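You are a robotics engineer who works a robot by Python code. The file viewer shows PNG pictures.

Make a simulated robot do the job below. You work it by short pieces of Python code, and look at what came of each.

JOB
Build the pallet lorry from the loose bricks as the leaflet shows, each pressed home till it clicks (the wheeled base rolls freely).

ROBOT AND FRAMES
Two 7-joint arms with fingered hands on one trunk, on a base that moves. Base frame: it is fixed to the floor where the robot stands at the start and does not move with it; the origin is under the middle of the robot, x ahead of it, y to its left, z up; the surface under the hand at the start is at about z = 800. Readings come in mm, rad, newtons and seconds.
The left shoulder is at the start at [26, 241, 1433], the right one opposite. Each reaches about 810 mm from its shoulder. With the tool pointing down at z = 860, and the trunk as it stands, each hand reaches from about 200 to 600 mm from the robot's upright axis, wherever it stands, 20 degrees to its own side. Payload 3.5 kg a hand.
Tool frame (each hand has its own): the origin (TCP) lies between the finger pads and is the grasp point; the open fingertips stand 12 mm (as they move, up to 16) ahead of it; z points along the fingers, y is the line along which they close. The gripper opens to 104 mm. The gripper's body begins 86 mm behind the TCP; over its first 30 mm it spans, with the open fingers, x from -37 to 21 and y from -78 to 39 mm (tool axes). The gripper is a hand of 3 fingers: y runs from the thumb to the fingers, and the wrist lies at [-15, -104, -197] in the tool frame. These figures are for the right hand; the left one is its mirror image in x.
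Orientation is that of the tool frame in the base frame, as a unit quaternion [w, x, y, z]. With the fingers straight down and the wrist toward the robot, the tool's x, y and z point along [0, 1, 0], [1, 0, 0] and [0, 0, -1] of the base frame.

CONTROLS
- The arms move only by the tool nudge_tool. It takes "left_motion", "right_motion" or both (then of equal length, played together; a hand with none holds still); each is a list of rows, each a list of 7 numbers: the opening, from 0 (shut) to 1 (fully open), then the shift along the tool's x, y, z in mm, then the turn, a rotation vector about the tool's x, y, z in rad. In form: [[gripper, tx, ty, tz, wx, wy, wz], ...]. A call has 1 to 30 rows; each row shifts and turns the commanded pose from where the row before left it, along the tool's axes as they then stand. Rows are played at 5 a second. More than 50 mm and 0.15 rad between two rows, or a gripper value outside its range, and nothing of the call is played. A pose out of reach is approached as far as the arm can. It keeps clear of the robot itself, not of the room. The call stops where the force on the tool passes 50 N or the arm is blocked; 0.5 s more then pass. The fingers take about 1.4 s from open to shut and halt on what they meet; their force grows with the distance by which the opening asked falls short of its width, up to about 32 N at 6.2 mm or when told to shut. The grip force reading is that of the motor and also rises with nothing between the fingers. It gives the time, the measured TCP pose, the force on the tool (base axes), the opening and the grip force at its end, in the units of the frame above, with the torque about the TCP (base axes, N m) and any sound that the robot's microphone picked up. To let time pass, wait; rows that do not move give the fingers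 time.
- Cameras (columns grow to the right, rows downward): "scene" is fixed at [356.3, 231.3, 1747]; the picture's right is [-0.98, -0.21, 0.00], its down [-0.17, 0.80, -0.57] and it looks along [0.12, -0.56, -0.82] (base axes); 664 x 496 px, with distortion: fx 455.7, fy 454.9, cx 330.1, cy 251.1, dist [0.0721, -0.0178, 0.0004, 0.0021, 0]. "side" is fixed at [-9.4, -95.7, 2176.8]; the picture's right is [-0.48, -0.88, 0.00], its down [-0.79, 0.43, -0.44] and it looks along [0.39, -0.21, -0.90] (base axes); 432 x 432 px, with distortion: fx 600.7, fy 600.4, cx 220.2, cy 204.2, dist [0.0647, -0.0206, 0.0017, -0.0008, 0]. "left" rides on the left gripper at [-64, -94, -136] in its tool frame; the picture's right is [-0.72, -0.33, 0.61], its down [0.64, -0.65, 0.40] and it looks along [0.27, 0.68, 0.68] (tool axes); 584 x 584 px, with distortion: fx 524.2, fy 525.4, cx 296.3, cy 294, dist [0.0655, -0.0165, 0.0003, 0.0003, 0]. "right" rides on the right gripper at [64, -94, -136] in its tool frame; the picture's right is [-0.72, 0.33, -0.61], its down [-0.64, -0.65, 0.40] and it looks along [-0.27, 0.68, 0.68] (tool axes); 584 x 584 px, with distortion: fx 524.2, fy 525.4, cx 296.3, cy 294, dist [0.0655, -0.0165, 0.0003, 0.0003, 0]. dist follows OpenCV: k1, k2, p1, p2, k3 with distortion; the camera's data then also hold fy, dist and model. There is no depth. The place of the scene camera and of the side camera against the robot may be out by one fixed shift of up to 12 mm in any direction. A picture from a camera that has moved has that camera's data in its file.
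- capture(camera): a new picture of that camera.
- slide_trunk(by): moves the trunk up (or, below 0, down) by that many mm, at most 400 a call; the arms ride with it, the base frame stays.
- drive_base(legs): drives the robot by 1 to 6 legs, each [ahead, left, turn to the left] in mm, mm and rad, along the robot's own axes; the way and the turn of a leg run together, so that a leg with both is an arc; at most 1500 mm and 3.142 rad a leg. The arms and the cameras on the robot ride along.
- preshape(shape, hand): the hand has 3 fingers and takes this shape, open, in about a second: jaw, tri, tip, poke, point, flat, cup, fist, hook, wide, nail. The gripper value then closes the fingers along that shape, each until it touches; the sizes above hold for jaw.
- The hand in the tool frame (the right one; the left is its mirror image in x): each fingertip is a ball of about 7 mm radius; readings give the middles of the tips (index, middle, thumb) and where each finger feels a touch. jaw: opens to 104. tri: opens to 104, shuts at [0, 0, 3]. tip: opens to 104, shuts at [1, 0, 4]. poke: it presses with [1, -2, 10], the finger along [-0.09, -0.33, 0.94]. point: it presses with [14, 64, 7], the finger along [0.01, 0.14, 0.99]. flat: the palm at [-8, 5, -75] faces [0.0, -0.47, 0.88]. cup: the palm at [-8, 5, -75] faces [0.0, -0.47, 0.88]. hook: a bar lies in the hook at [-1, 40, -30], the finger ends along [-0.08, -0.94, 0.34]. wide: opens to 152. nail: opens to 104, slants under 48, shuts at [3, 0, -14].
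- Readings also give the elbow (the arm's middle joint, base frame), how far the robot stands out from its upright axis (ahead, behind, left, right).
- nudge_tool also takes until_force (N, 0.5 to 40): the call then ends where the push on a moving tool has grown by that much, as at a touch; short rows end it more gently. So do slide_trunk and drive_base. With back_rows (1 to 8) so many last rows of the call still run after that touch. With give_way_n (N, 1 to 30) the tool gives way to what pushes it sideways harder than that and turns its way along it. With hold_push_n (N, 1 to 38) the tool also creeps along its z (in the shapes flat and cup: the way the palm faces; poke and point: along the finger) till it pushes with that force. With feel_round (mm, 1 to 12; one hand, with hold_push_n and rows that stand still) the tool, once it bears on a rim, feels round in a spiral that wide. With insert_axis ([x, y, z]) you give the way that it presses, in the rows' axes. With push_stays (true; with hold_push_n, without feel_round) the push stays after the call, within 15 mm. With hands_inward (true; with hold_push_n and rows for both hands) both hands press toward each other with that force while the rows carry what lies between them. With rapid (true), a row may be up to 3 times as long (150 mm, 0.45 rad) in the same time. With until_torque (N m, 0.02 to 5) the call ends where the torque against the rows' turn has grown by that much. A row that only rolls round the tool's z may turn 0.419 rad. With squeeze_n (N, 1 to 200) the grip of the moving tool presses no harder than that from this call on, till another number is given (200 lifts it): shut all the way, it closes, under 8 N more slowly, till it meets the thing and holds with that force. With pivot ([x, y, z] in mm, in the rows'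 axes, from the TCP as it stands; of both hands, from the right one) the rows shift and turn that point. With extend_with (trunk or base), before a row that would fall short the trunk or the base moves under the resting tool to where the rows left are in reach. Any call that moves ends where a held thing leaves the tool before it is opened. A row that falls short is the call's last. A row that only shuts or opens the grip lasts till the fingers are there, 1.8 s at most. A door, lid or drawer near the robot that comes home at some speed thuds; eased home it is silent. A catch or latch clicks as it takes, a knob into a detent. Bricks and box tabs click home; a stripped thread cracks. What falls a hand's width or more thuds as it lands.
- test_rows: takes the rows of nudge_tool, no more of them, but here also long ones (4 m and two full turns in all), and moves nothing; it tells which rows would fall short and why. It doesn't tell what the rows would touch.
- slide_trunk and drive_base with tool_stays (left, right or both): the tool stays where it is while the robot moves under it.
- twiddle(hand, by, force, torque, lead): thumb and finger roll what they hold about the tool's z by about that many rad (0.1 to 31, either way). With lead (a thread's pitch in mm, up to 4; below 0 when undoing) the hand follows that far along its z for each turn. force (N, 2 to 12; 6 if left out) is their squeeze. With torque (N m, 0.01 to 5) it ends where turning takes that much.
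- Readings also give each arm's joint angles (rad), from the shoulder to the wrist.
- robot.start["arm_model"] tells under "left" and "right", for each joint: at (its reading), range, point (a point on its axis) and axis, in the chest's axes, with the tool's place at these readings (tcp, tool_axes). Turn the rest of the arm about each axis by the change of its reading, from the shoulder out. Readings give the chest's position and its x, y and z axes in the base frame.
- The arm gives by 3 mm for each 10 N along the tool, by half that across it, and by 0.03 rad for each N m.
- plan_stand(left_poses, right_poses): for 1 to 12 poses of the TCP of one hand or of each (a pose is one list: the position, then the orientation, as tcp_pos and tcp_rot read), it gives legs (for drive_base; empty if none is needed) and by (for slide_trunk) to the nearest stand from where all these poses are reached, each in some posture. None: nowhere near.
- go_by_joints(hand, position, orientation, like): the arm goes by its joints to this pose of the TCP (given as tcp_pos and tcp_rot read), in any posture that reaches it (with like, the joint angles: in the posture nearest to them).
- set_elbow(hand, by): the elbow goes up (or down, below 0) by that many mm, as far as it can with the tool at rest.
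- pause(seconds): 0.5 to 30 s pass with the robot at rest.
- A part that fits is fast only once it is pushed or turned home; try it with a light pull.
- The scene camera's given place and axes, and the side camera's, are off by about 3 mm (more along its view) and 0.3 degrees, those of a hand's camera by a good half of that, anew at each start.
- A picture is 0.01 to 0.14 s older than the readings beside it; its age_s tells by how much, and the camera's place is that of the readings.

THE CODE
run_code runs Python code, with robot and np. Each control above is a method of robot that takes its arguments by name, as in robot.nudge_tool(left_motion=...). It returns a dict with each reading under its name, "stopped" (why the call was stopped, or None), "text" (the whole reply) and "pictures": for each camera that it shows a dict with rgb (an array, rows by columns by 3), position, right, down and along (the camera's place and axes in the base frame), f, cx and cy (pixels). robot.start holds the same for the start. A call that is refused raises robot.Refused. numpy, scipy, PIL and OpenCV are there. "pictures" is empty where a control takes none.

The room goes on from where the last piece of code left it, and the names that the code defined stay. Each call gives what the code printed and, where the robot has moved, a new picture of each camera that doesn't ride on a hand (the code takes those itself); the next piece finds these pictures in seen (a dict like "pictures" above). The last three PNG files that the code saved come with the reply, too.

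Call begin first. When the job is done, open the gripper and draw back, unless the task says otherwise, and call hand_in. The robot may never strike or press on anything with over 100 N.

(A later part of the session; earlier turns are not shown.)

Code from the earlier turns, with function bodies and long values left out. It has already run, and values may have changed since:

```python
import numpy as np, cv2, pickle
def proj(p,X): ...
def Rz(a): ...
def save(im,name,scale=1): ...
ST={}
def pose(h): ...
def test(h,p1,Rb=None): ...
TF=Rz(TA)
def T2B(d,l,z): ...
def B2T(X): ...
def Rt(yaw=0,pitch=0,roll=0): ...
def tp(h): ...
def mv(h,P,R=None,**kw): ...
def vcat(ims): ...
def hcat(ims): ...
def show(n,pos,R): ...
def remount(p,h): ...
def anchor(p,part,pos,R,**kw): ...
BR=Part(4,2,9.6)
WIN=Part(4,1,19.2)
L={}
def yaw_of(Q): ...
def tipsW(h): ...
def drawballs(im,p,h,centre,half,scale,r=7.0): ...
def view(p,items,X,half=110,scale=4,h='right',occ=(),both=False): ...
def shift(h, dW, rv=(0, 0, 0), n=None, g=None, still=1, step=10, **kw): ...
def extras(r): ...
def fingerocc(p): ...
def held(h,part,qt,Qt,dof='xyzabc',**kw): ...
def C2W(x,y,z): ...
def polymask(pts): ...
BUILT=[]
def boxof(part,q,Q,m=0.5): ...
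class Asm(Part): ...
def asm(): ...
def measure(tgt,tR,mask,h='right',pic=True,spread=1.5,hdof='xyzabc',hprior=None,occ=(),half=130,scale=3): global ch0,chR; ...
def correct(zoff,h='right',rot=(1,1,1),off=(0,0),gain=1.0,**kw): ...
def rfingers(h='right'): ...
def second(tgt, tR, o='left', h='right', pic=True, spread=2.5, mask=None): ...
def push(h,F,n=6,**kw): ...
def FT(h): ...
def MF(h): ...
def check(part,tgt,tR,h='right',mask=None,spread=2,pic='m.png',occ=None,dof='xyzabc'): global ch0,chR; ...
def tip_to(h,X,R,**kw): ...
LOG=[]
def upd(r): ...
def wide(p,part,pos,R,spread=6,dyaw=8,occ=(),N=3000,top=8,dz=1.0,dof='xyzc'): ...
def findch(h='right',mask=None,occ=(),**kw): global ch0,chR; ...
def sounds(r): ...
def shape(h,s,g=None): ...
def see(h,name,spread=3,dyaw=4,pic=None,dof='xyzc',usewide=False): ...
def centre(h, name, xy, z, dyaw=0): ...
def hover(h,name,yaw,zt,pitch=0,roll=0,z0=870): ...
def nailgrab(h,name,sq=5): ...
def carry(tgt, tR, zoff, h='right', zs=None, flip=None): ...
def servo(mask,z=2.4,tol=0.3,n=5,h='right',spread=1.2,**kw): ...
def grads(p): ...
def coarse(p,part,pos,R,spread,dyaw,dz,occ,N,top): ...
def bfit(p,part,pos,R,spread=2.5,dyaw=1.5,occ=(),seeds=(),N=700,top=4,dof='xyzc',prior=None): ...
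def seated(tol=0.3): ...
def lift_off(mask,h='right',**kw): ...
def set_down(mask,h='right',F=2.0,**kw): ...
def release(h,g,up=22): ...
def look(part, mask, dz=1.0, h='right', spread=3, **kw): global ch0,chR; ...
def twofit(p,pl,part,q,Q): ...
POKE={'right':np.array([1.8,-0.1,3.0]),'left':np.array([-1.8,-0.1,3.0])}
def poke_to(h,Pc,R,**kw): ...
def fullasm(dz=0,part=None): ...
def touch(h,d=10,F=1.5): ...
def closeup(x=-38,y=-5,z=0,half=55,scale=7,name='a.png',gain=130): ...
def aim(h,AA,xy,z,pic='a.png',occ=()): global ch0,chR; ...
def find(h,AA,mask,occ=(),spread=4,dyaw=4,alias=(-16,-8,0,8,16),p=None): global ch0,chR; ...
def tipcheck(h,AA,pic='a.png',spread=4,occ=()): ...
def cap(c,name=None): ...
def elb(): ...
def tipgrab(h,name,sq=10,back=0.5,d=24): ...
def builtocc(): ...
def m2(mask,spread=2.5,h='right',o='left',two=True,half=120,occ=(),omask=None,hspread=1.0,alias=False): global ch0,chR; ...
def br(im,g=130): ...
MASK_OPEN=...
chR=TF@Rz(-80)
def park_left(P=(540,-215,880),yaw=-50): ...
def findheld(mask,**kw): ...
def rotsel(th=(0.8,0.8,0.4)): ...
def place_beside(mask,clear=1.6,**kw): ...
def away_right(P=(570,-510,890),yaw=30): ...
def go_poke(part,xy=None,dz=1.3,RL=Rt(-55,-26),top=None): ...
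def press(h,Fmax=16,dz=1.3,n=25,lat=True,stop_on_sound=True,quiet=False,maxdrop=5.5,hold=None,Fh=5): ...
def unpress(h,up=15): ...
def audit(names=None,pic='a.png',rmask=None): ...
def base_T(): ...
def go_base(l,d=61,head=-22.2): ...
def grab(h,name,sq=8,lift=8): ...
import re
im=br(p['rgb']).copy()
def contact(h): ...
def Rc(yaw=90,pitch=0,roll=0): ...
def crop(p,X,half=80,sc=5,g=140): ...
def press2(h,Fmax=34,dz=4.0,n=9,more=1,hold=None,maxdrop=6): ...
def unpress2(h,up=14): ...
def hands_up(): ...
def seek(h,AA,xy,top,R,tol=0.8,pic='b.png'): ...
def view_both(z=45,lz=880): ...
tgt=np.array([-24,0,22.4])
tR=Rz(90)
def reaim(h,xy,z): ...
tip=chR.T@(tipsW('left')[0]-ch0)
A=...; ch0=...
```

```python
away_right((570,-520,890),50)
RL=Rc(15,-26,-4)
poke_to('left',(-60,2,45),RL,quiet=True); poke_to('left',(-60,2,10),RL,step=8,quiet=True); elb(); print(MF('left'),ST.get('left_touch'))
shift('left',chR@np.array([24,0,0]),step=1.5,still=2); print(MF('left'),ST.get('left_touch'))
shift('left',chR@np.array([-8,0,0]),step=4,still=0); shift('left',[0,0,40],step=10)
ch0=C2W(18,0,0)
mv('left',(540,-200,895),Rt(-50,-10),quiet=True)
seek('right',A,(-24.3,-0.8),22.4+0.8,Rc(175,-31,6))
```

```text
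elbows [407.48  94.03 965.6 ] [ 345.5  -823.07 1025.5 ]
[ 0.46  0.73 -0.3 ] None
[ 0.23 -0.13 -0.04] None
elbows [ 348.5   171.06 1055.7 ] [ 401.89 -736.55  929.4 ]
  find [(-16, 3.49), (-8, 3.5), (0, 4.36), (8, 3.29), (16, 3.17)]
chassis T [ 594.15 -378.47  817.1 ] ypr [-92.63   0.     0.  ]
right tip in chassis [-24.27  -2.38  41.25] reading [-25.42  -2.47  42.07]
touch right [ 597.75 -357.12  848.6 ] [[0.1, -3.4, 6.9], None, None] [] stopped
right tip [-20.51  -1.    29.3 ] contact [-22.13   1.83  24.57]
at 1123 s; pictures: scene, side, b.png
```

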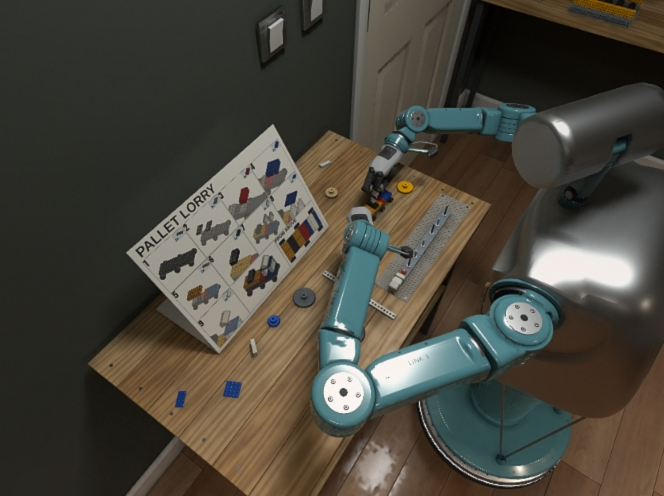

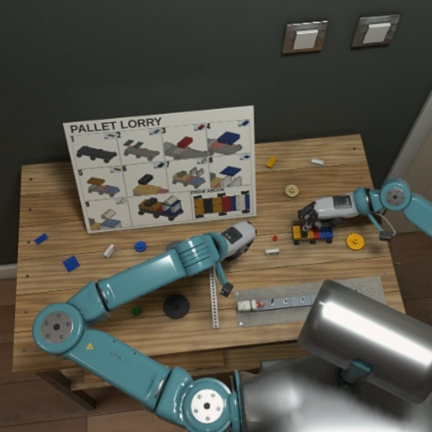

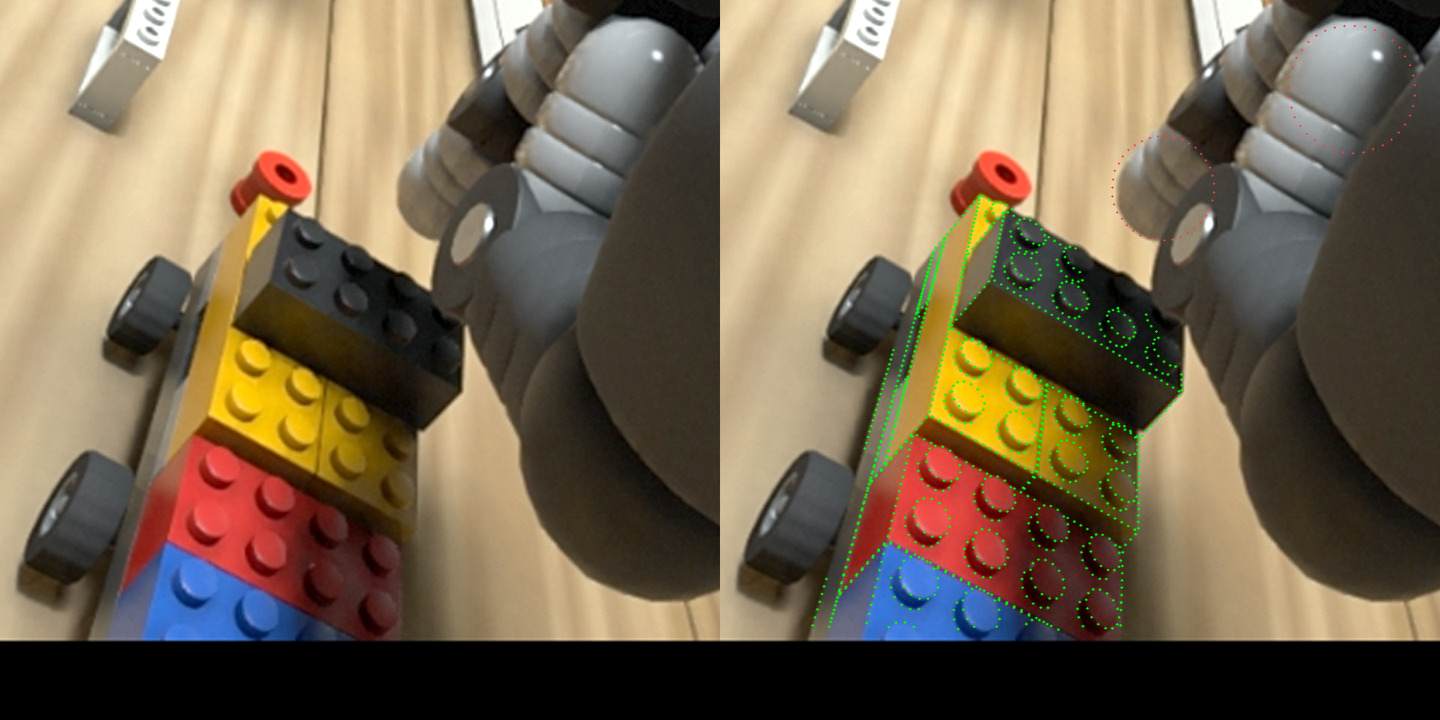

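```python
print(ST['right_fingertips'][0])
for s in LOG[-6:]: print(re.findall(r'^t: (.*)',s,re.M),[x[:20] for x in re.findall(r'right_(?:fingertips|ft_force): (.*)',s)],chR.T@(np.array(eval(re.findall(r'right_tcp_pos: (.*)',s)[0]))-ch0))
tipcheck('right',A,pic='b.png'); contact('right')
```

```text
[3.3, -2.6, 2.2]
['1116.3'] ['[0.6, 0.7, 0.1]', '[[2.0, 1.3, 2.9], [-'] [-22.75  -0.39  44.4 ]
['1117.4'] ['[0.8, -0.1, 0.1]', '[[2.0, 1.3, 2.9], [-'] [-22.51   1.71  36.2 ]
['1118.5'] ['[-0.5, -0.9, -0.8]', '[[2.0, 1.3, 2.9], [-'] [-20.56   0.84  38.9 ]
['1119.6'] ['[-0.5, -0.1, 0.7]', '[[2.0, 1.3, 2.9], [-'] [-22.34  -0.09  35.4 ]
['1120.7'] ['[0.0, 0.3, 0.4]', '[[2.0, 1.3, 2.9], [-'] [-19.73   1.89  36.3 ]
['1122.8'] ['[0.9, 0.1, 0.9]', '[[3.3, -2.6, 2.2], ['] [-21.5    2.61  32.2 ]
  find [(-16, 3.57), (-8, 3.51), (0, 4.32), (8, 3.22), (16, 3.36)]
chassis T [ 594.1  -379.5   816.18] ypr [-92.68   0.     0.  ]
right tip in chassis [-24.05   0.61  29.97] reading [-21.54  -1.02  29.52]
right tip [-21.54  -1.02  29.3 ] contact [-23.16   1.81  24.57]
at 1123 s; pictures: b.png
```

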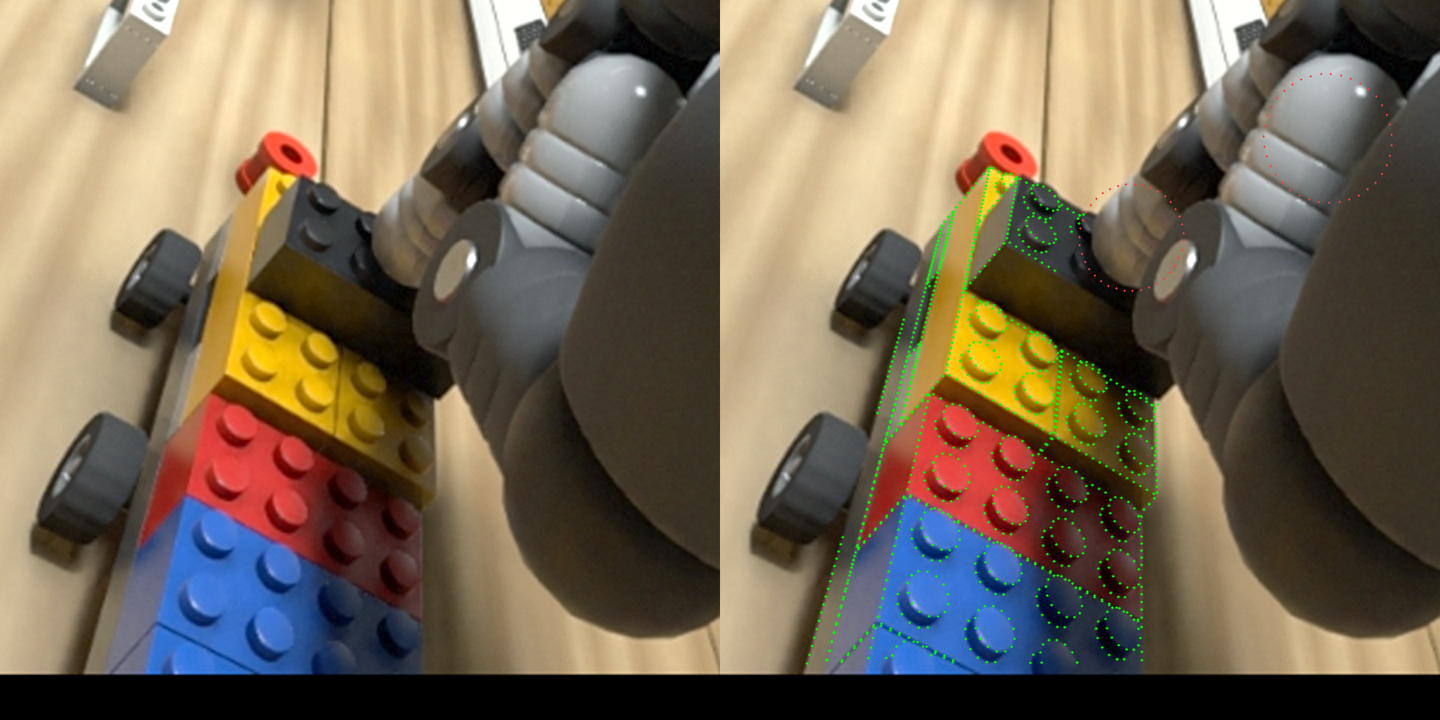

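```python
def rep(h,r):
    t,R=pose(h); tc=(ST.get(h+'_touch') or [None])[0]; tip=chR.T@(tipsW(h)[0]-ch0)
    print(' t',ST['t'],'F',chR.T@np.array(ST[h+'_ft_force']),'tip',tip,'tool',ST[h+'_fingertips'][0],'contact-tip',None if tc is None else chR.T@(t+R@np.array(tc)-tipsW(h)[0]),sounds(r),(r['stopped'] or '')[:40])
def stroke(h,d=24,F=31,n=8):
    r=shift(h,[0,0,-d],n=n,still=0,until_force=F); rep(h,r); return sounds(r)
hd=stroke('right')
F=ST['right_ft_force'][2]
r=shift('right',[0,0,max(F,0)/1.5+20],step=8,still=1); print(sounds(r),tp('right'))
view_both(55,890); audit(['or1','or2','black','red','blue1','blue2'])
```

```text
t 1125.1 F [ 0.69 -5.52 28.1 ] tip [-36.59   0.75  27.08] tool [0.0, 12.6, 6.2] contact-tip [-5.34  3.23 -3.92] [] 
[] [ 596.91 -356.92  863.6 ]
  find [(-16, 3.09), (-8, 3.58), (0, 3.29), (8, 4.57), (16, 3.36)]
chassis T [ 592.74 -388.44  815.75] ypr [-92.67   0.     0.  ]
red [-0.04  0.14 -0.06] [ 0.09 -0.56 -0.13]
blue1 [-0.02  0.    0.02] [ 0.06 -0.05 -0.43]
blue2 [-0.03 -0.01  0.02] [-0.09 -0.13  0.25]
or1 [ 0.01  0.03 -0.03] [-0.64  0.16  0.39]
or2 [ 0.03  0.16 -0.09] [ 0.11 -0.08 -0.06]
black [-0.17  0.52  0.03] [-1.44 -0.07  0.06]
at 1130 s; pictures: scene, side, a.png
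```

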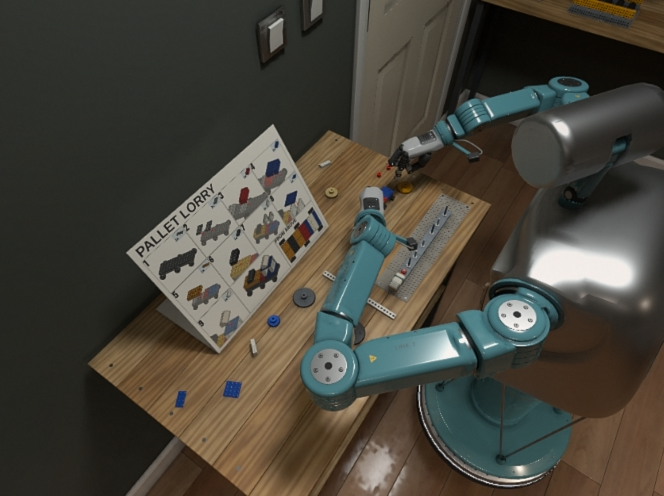

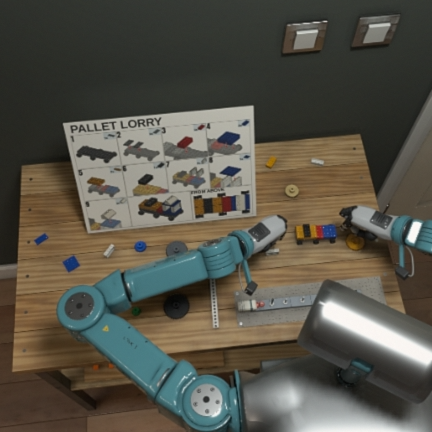

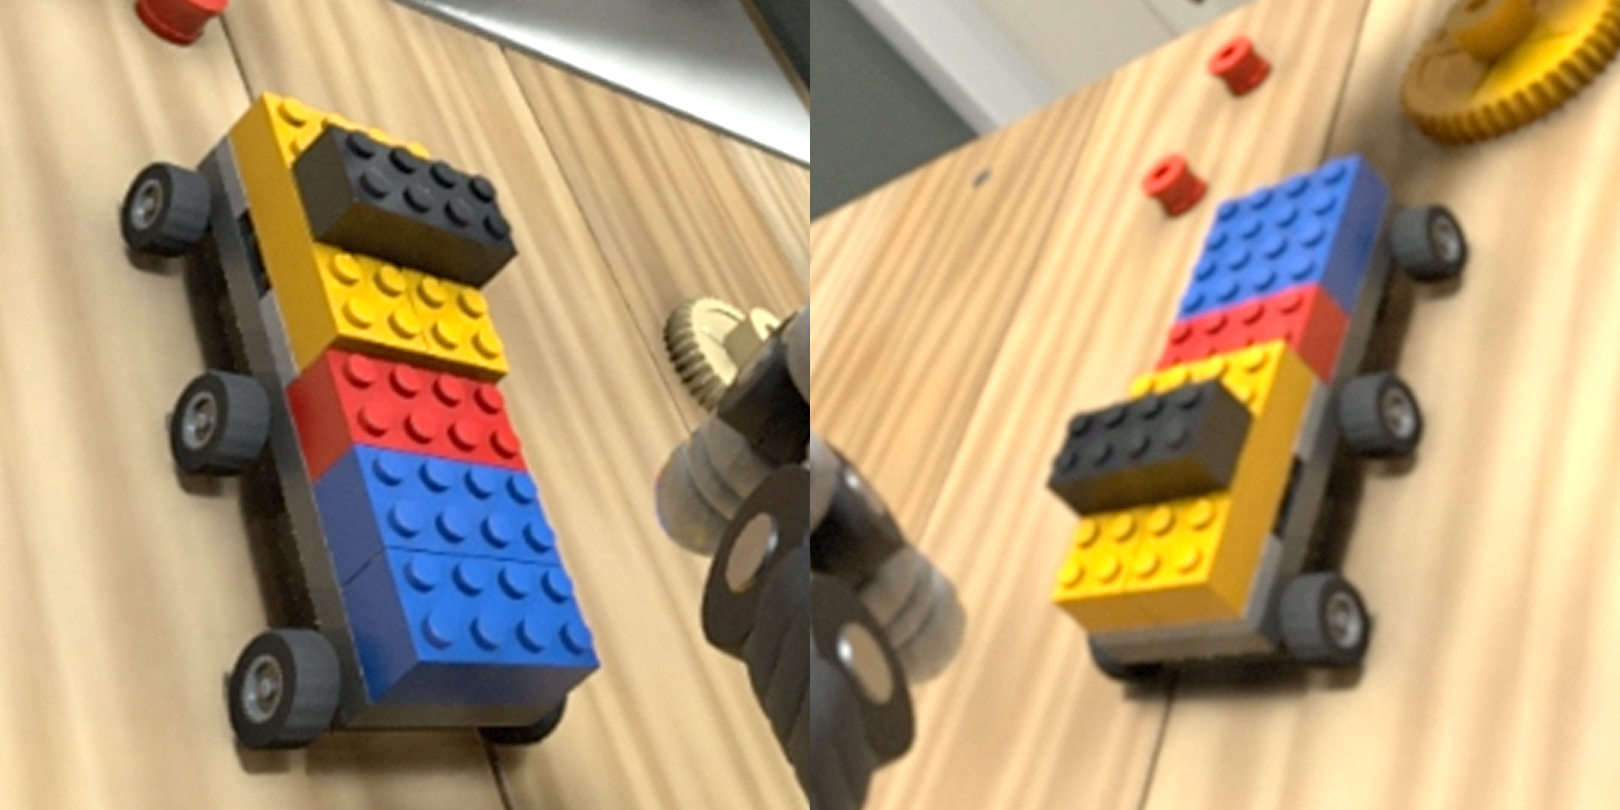

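```python
def seek(h,AA,xy,top,R,tol=0.8,pic='b.png'):
    poke_to(h,(xy[0],xy[1],top+42),R,quiet=True); poke_to(h,(xy[0],xy[1],top+19),R,step=10,quiet=True); elb()
    tc,c,Cq=tipcheck(h,AA,pic=pic,spread=4)
    for i in range(5):
        t,Rr=pose(h); tip=chR.T@(t+Rr@POKE[h]-ch0); e=np.array([xy[0],xy[1],top+11.5])-tip
        if i and np.abs(e[:2]).max()<tol: break
        if i: e*=0.6
        shift(h,chR@e,n=3,still=2)
    touch(h); contact(h); t,Rr=pose(h); print('nominal tip',chR.T@(t+Rr@POKE[h]-ch0))
def press2(h,Fmax=34,dz=4.0,n=12,more=1,hold=None,maxdrop=6):
    heard=[]; z0=tipsW(h)[0][2]; F=np.zeros(3); Fp=0; after=0
    for i in range(n):
        Fc=chR.T@TF@F
        step=min(dz,max(1.2,(Fmax+1.5-F[2])/1.6))
        d=chR@np.array([0,np.clip(Fc[1]/6,-.7,.7) if abs(Fc[1])>1.2 else 0,-step])
        r=shift(h,d,n=3,still=2); F=MF(h); s=sounds(r); heard+=s
        t,R=pose(h); tc=(ST.get(h+'_touch') or [None])[0]; tip=chR.T@(tipsW(h)[0]-ch0)
        print(' t',ST['t'],'F',chR.T@TF@F,'tip',tip,'tool',ST[h+'_fingertips'][0],'contact-tip',None if tc is None else chR.T@(t+R@np.array(tc)-tipsW(h)[0]),s,r['stopped'] or '',MF(hold) if hold else '')
        if r['stopped'] or F[2]>Fmax or any('pop' in x for x in s): break
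        if heard:
            if after>=more: break
            after+=1
        if tipsW(h)[0][2]<z0-maxdrop or F[2]<Fp-4 or ST[h+'_fingertips'][0][1]<-7: print('SLIP?'); break
        Fp=F[2]
    return heard
away_right((570,-530,890),50)
seek('left',A,(-26.5,-5),22.4+0.4,Rc(8,-30,-6))
tip=chR.T@(tipsW('left')[0]-ch0)
if abs(tip[0]+26.5)<1.6 and abs(tip[1]+5)<2:
    hd=press2('left',36,dz=4.5); unpress2('left',20); print(hd)
    view_both(55,890); audit(['or1','or2','black','red','blue1','blue2'])
```

```text
elbows [439.32  54.64 973.8 ] [ 339.32 -821.16 1021.  ]
  find [(-16, 2.91), (-8, 3.1), (0, 4.04), (8, 4.04), (16, 3.23)]
chassis T [ 593.1  -387.55  818.4 ] ypr [-93.15   0.     0.  ]
left tip in chassis [-25.36  -5.46  41.32] reading [-27.12  -7.16  41.14]
touch left [ 590.06 -359.72  849.1 ] [[-2.3, -2.0, 7.8], None, None] [] stopped
left tip [-25.53  -6.3   30.16] contact [-25.15  -7.3   25.18]
nominal tip [-26.02  -6.44  30.22]
 t 1138.0 F [ 0.14 -0.79  7.27] tip [-25.94  -5.16  27.36] tool [-1.7, 0.3, 3.3] contact-tip [ 0.67 -0.04 -3.68] []  
 t 1139.3 F [-0.19 -0.51 14.38] tip [-26.48  -5.3   27.86] tool [-2.6, -0.4, 3.8] contact-tip [ 1.74 -0.11 -3.27] []  
 t 1140.8 F [ 0.19 -1.95 20.13] tip [-23.52  -5.56  27.38] tool [-1.8, 2.3, 3.7] contact-tip [ 1.48 -0.93 -4.35] []  
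 t 1142.2 F [-0.15 -1.88 24.63] tip [-21.58  -4.42  27.1 ] tool [-0.9, 5.1, 3.8] contact-tip [ 1.61 -0.31 -3.11] []  
 t 1143.7 F [-0.33 -1.06 31.19] tip [-22.16  -5.29  27.14] tool [-1.9, 4.4, 3.8] contact-tip [ 0.2   1.23 -4.98] []  
 t 1145.3 F [ 0.38 -1.43 38.16] tip [-22.16  -5.29  27.05] tool [-1.9, 4.4, 3.8] contact-tip [ 0.5   1.06 -5.03] ['heard: click']  
off left [ 590.06 -360.26  867.6 ] [-0.24  0.33  0.4 ] []
['heard: click']
  find [(-16, 3.56), (-8, 3.34), (0, 4.62), (8, 3.25), (16, 3.39)]
chassis T [ 592.66 -387.5   817.03] ypr [-92.9   0.    0. ]
red [-0.01  0.09 -0.03] [-0.07 -0.29  0.17]
blue1 [-0.04  0.06 -0.02] [-0.05  0.03 -0.31]
blue2 [-0.07  0.01 -0.  ] [-0.22  0.12  0.36]
or1 [0.01 0.04 0.02] [-0.67  0.19  0.24]
or2 [ 0.08  0.07 -0.01] [-0.14 -0.06 -0.06]
black [-0.09  0.32 -0.13] [-0.52 -0.42 -0.11]
at 1151 s; pictures: scene, side, b.png, a.png
```

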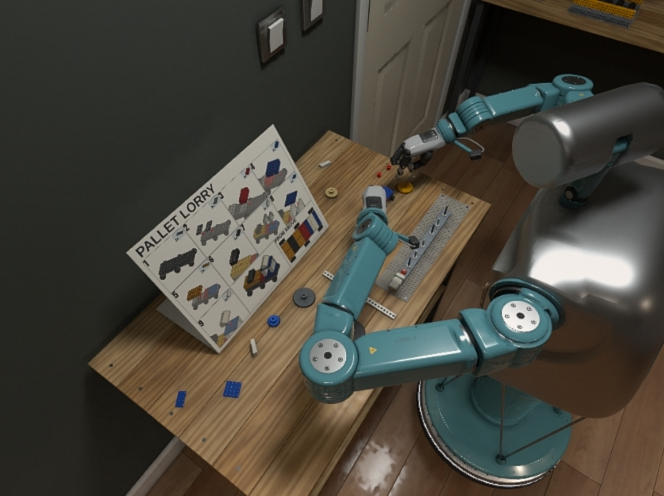

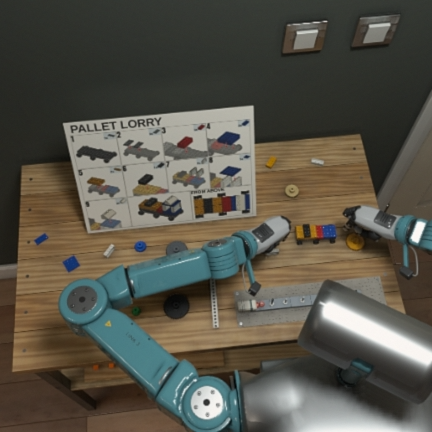

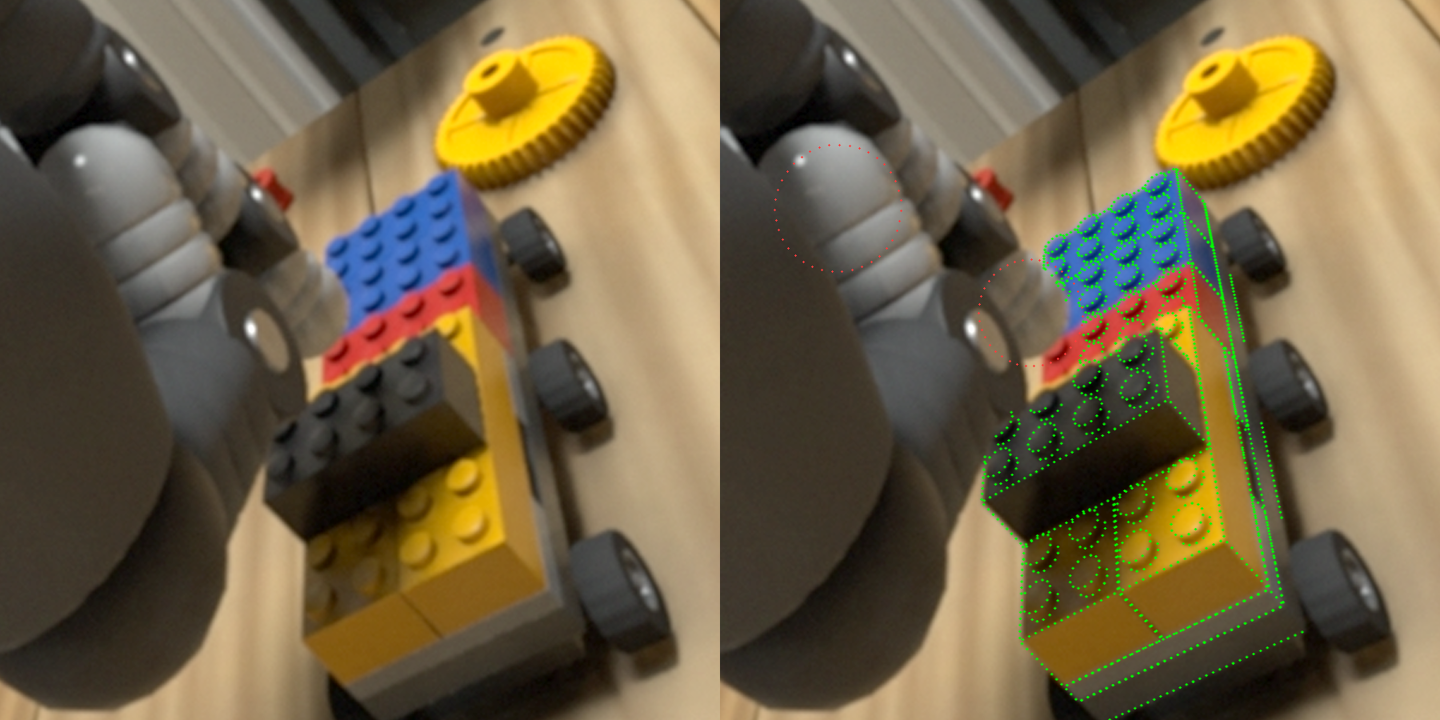

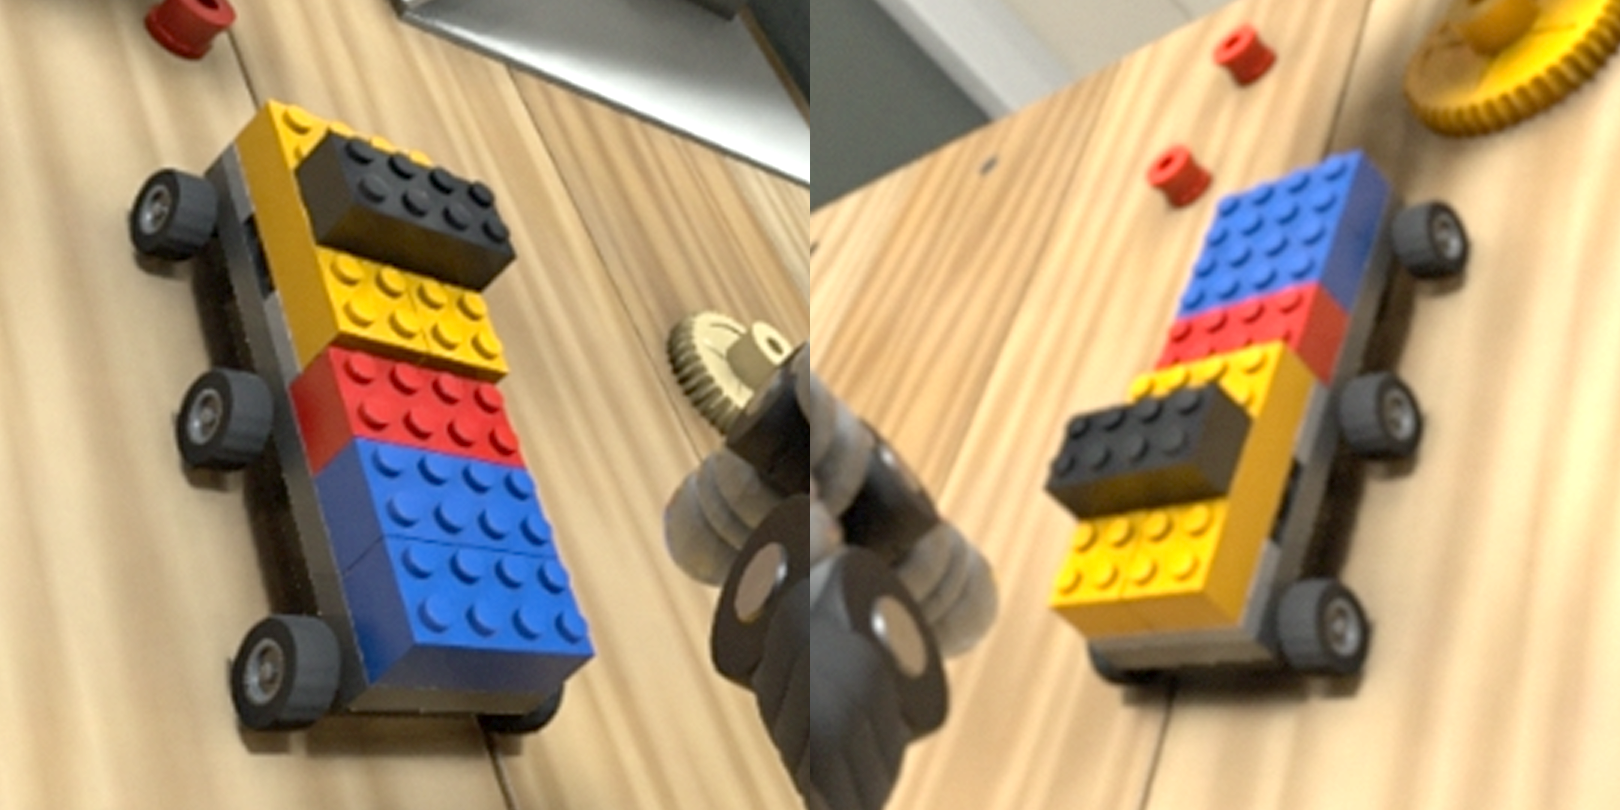

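```python
t=tp('left'); mv('left',(t[0]-10,t[1]+20,920),None,quiet=True); mv('left',(520,-20,950),Rt(-40,0),quiet=True)
t=tp('right'); mv('right',(t[0],t[1],900),None,quiet=True)
shape('right','tip',0.43)
mv('right',(640,-190,960),Rt(35,-25),quiet=True); elb()
p7=cap('right'); save(br(p7['rgb']),'b.png',1.7)
L['w2']=(WIN,T2B(557,-278,819),TF@Rz(91))
mv('right',(570,-260,920),Rt(70,0),quiet=True)
hover('right','w2',91,860,z0=890); elb()
p=see('right','w2',spread=6,dyaw=8,usewide=True,pic='a.png')
```

```text
elbows [ 232.18  213.67 1063.6 ] [ 479.95 -564.18  991.5 ]
right t 1162.4 pos [ 411.  -467.6  860.3] F [-0.7, -0.4, -1.0] T [-0.01, 0.0, -0.01] w 42.6 gf 0.0 stop None
   err [0.33 0.25 0.3 ] [-0.14  0.49  0.22]
elbows [ 229.6   210.45 1063.7 ] [ 467.45 -623.28  973.2 ]
  wide [4.88 4.88 4.88 4.88 4.88 4.88 4.88 4.88]
w2 [ 556.69 -275.54  820.11] yaw 91.4 tool yaw 91.2 in tool [ 0.19  2.33 40.18] tips [ 0.2 28.4  3.9] [  0.4 -30.1   2.7] score 4.88
at 1162 s; pictures: scene, side, b.png, a.png
```

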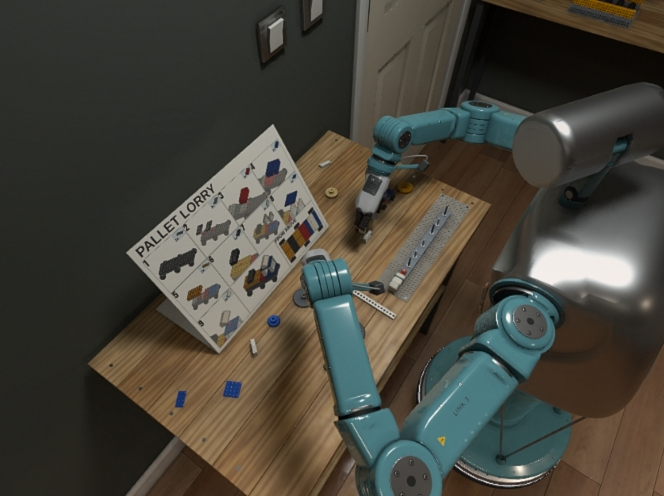

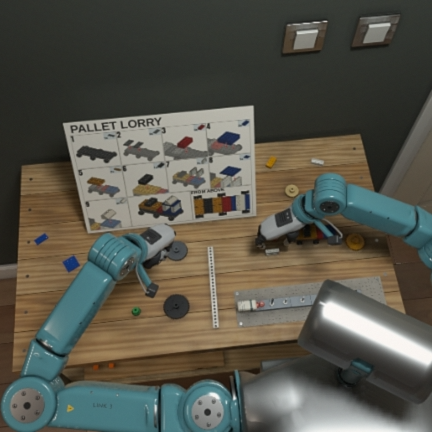

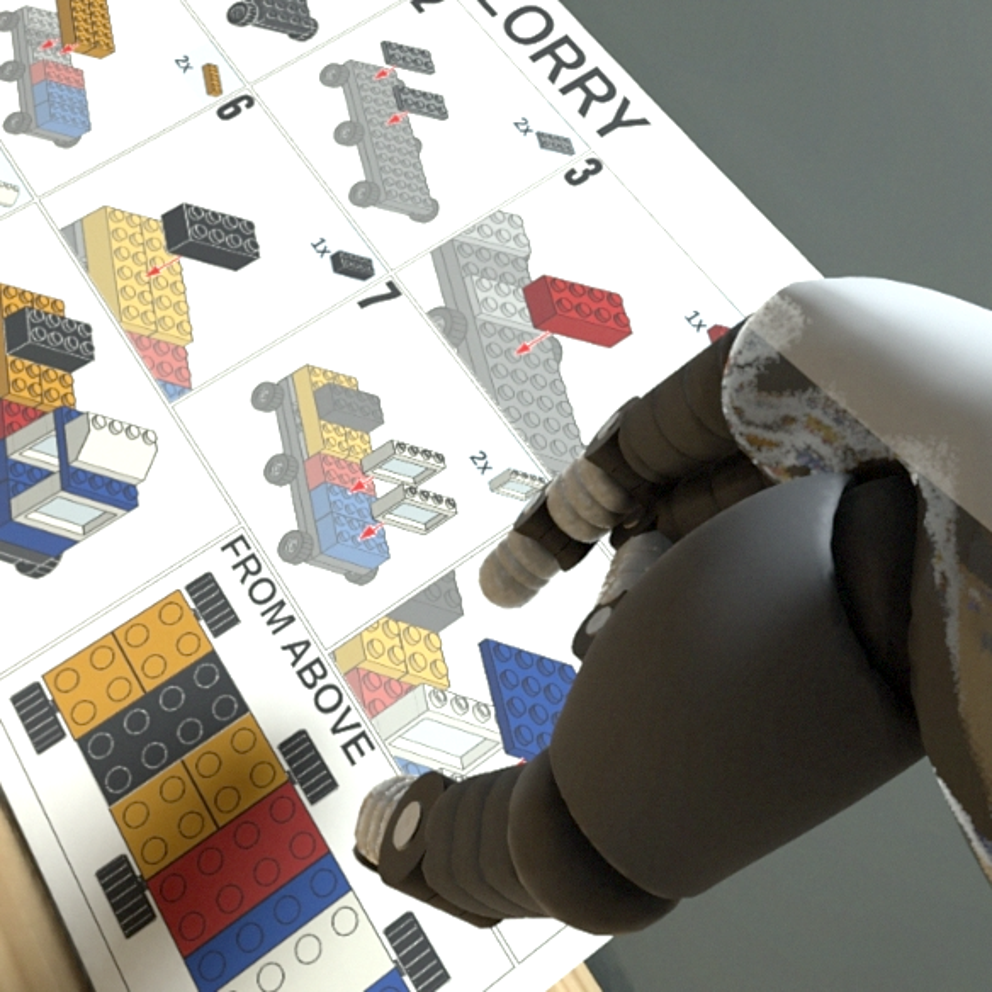

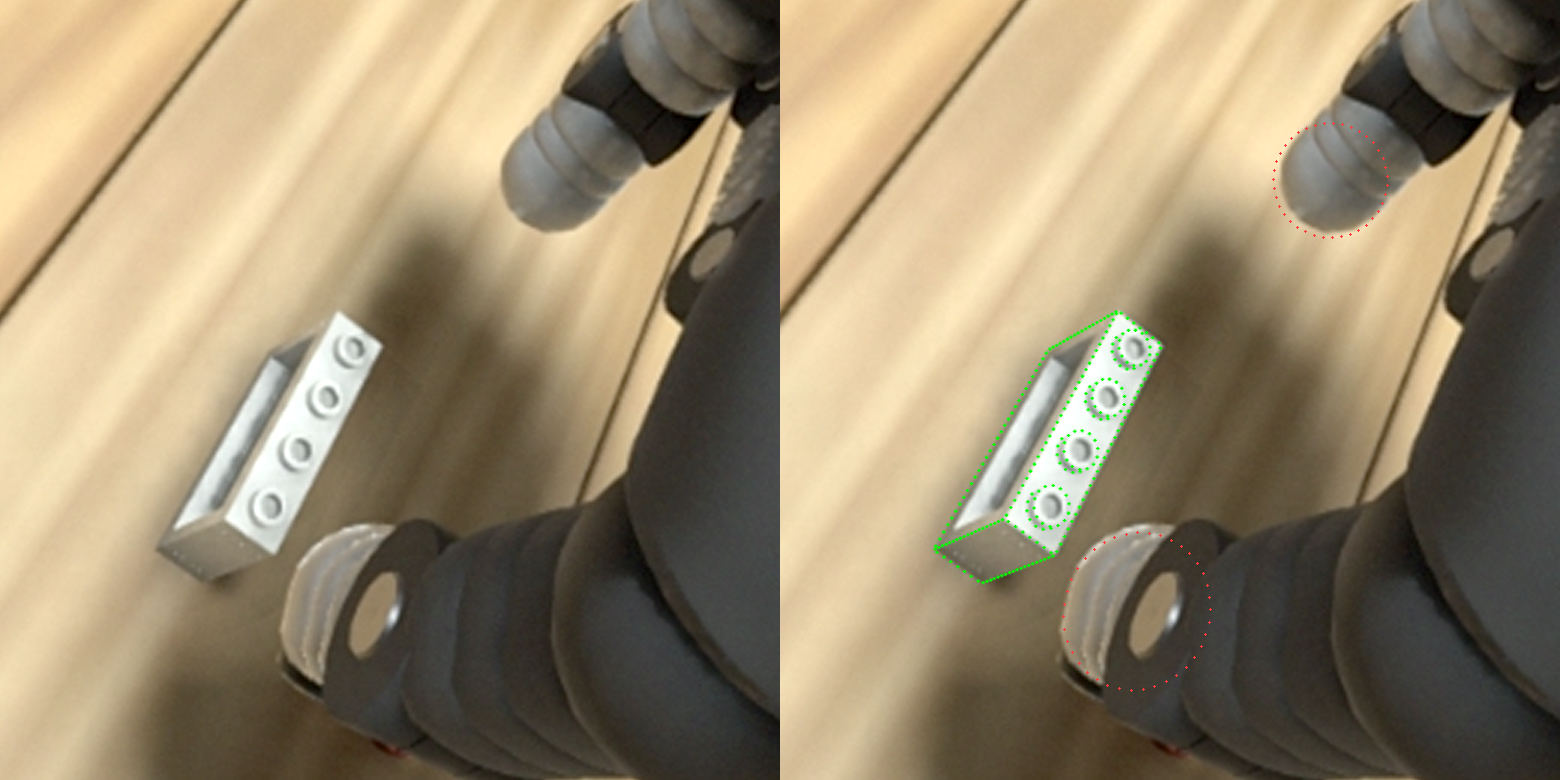

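```python
pr=p
t=test('left',T2B(590,-150,860),Rt(-35,-35)); print(t[:80])
mv('left',(585,-170,880),Rt(-35,-35),quiet=True); elb()
pl=cap('left'); print(B2T(pl['position']),TF.T@pl['along'])
part,q,Q=L['w2']
q2,Q2=wide(pl,WIN,q,Q,spread=5,dyaw=3); show('w2 left',q2,Q2)
def winov(p,q,Q,half,sc):
    c=proj(p,q-[0,0,10]); im=crop(p,q-[0,0,10],half,sc,150); o=im.copy(); u0=c.astype(int)-half
    def ln(a,b,col):
        A_=(proj(p,q+Q@np.array(a))-u0+0.5)*sc; B_=(proj(p,q+Q@np.array(b))-u0+0.5)*sc
        cv2.line(o,tuple(np.round(A_).astype(int)),tuple(np.round(B_).astype(int)),col,1)
    for y,col in ((3.9,(255,0,0)),(0,(0,255,0)),(-3.9,(0,0,255))):
        pts=[(-14.3,y,-16),(14.3,y,-16),(14.3,y,-3.2),(-14.3,y,-3.2)]
        for i in range(4): ln(pts[i],pts[(i+1)%4],col)
    return hcat([im,o])
save(vcat([winov(pl,q2,Q2,55,7),winov(pr,q,Q,55,7)]),'a.png')
im=br(p7['rgb']); save(hcat([cv2.resize(im[245:335,195:285],None,fx=8,fy=8,interpolation=cv2.INTER_CUBIC),cv2.resize(im[240:330,0:90],None,fx=8,fy=8,interpolation=cv2.INTER_CUBIC)]),'b.png')
```

```text
every row is in reach
left fingertips at the last pose, as now bent (base frame)
elbows [ 289.34  194.55 1018.6 ] [ 466.83 -624.94  972.9 ]
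[ 425.13 -131.12  942.53] [ 0.93 -0.33 -0.16]
code34:15: RuntimeWarning: Mean of empty slice.
  out.append(((np.sqrt(g)*w).mean(),i,q,Q))
numpy/_core/_methods.py:144: RuntimeWarning: invalid value encountered in scalar divide
  ret = ret.dtype.type(ret / rcount)
Traceback (most recent call last):
  File "code138", line 7, in <module>
    q2,Q2=wide(pl,WIN,q,Q,spread=5,dyaw=3); show('w2 left',q2,Q2)
          ~~~~^^^^^^^^^^^^^^^^^^^^^^^^^^^^
  File "code34", line 18, in wide
    q,Q=fit(p,part,q,Q,dof='xyc',rngs=(4,3,2),occ=occ,verbose=False)
        ~~~^^^^^^^^^^^^^^^^^^^^^^^^^^^^^^^^^^^^^^^^^^^^^^^^^^^^^^^^^
ValueError: need at least one array to concatenate
at 1164 s; pictures: scene, side
```

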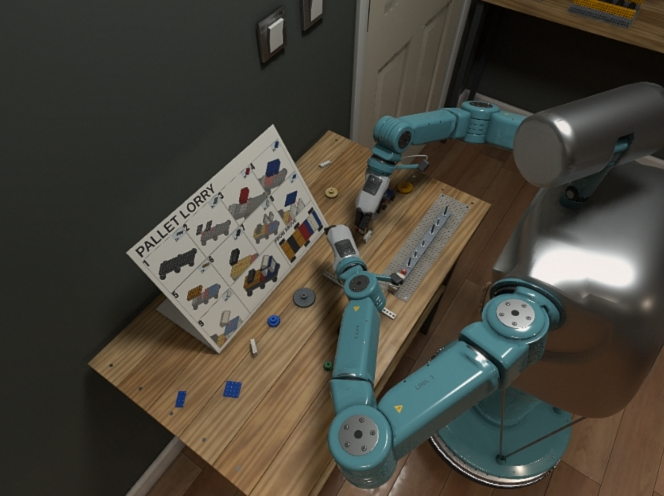

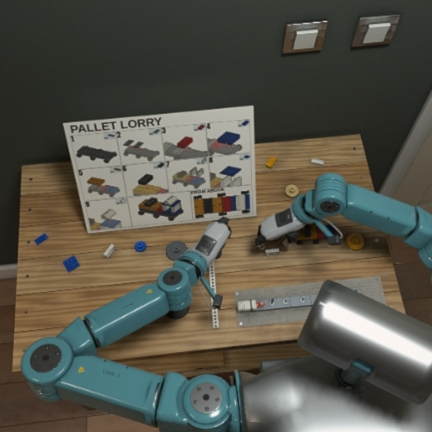

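```python
mv('left',(520,-100,930),Rt(-45,-15),quiet=True)
centre('right','w2',(0.3,-0.3),18); see('right','w2',spread=2)
def fine(h,name,P,tol=0.5):
    for i in range(4):
        part,q,Q=L[name]; t,R=pose(h); e=R.T@(q-t)-np.array(P)
        if i and abs(e[0])<tol and abs(e[1])<1.0 and abs(e[2])<1.0: break
        if i: shift(h,R@e*0.6,n=2,still=2)
        else: centre(h,name,P[:2],P[2])
        see(h,name,spread=1.5)
fine('right','w2',(0.3,-0.3,-1.8))
grab('right','w2',sq=10,lift=25)
```

```text
w2 [ 558.04 -275.35  819.92] yaw 91.4 tool yaw 91.2 in tool [-0.66  0.32 18.78] tips [ 0.2 28.4  3.9] [  0.4 -30.1   2.7] score 4.88
w2 [ 556.9  -274.98  820.1 ] yaw 91.4 tool yaw 91.8 in tool [-0.09 -0.82 -2.7 ] tips [ 0.2 28.4  3.9] [  0.4 -30.1   2.7] score 4.3
right t 1169.6 pos [ 411.9 -464.3  817.6] F [0.4, -0.7, -0.3] T [0.0, 0.01, -0.03] w 26.3 gf 10.1 stop None
[[0.5, 15.4, 4.4], None, [0.4, -15.7, 3.1]] [[1.3, 20.7, 4.6], [-8.2, -4.0, -53.8], [0.8, -20.9, 3.8]] []
held in tool [ 0.14  0.59 -2.99] world ypr [91.88  0.82  0.07] tool ypr [91.69 -0.12  0.6 ]
right t 1170.9 pos [ 413.1 -464.1  843.6] F [0.1, -0.5, -0.7] T [0.01, 0.04, 0.0] w 25.4 gf 10.5 stop None
[[-0.1, 15.9, 3.9], None, [0.5, -16.0, 2.4]] []
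held in tool [-0.4   0.41 -2.78] world ypr [90.21  0.47 -0.52] tool ypr [91.69 -0.12  0.6 ]
at 1171 s; pictures: scene, side, a.png, b.png
```

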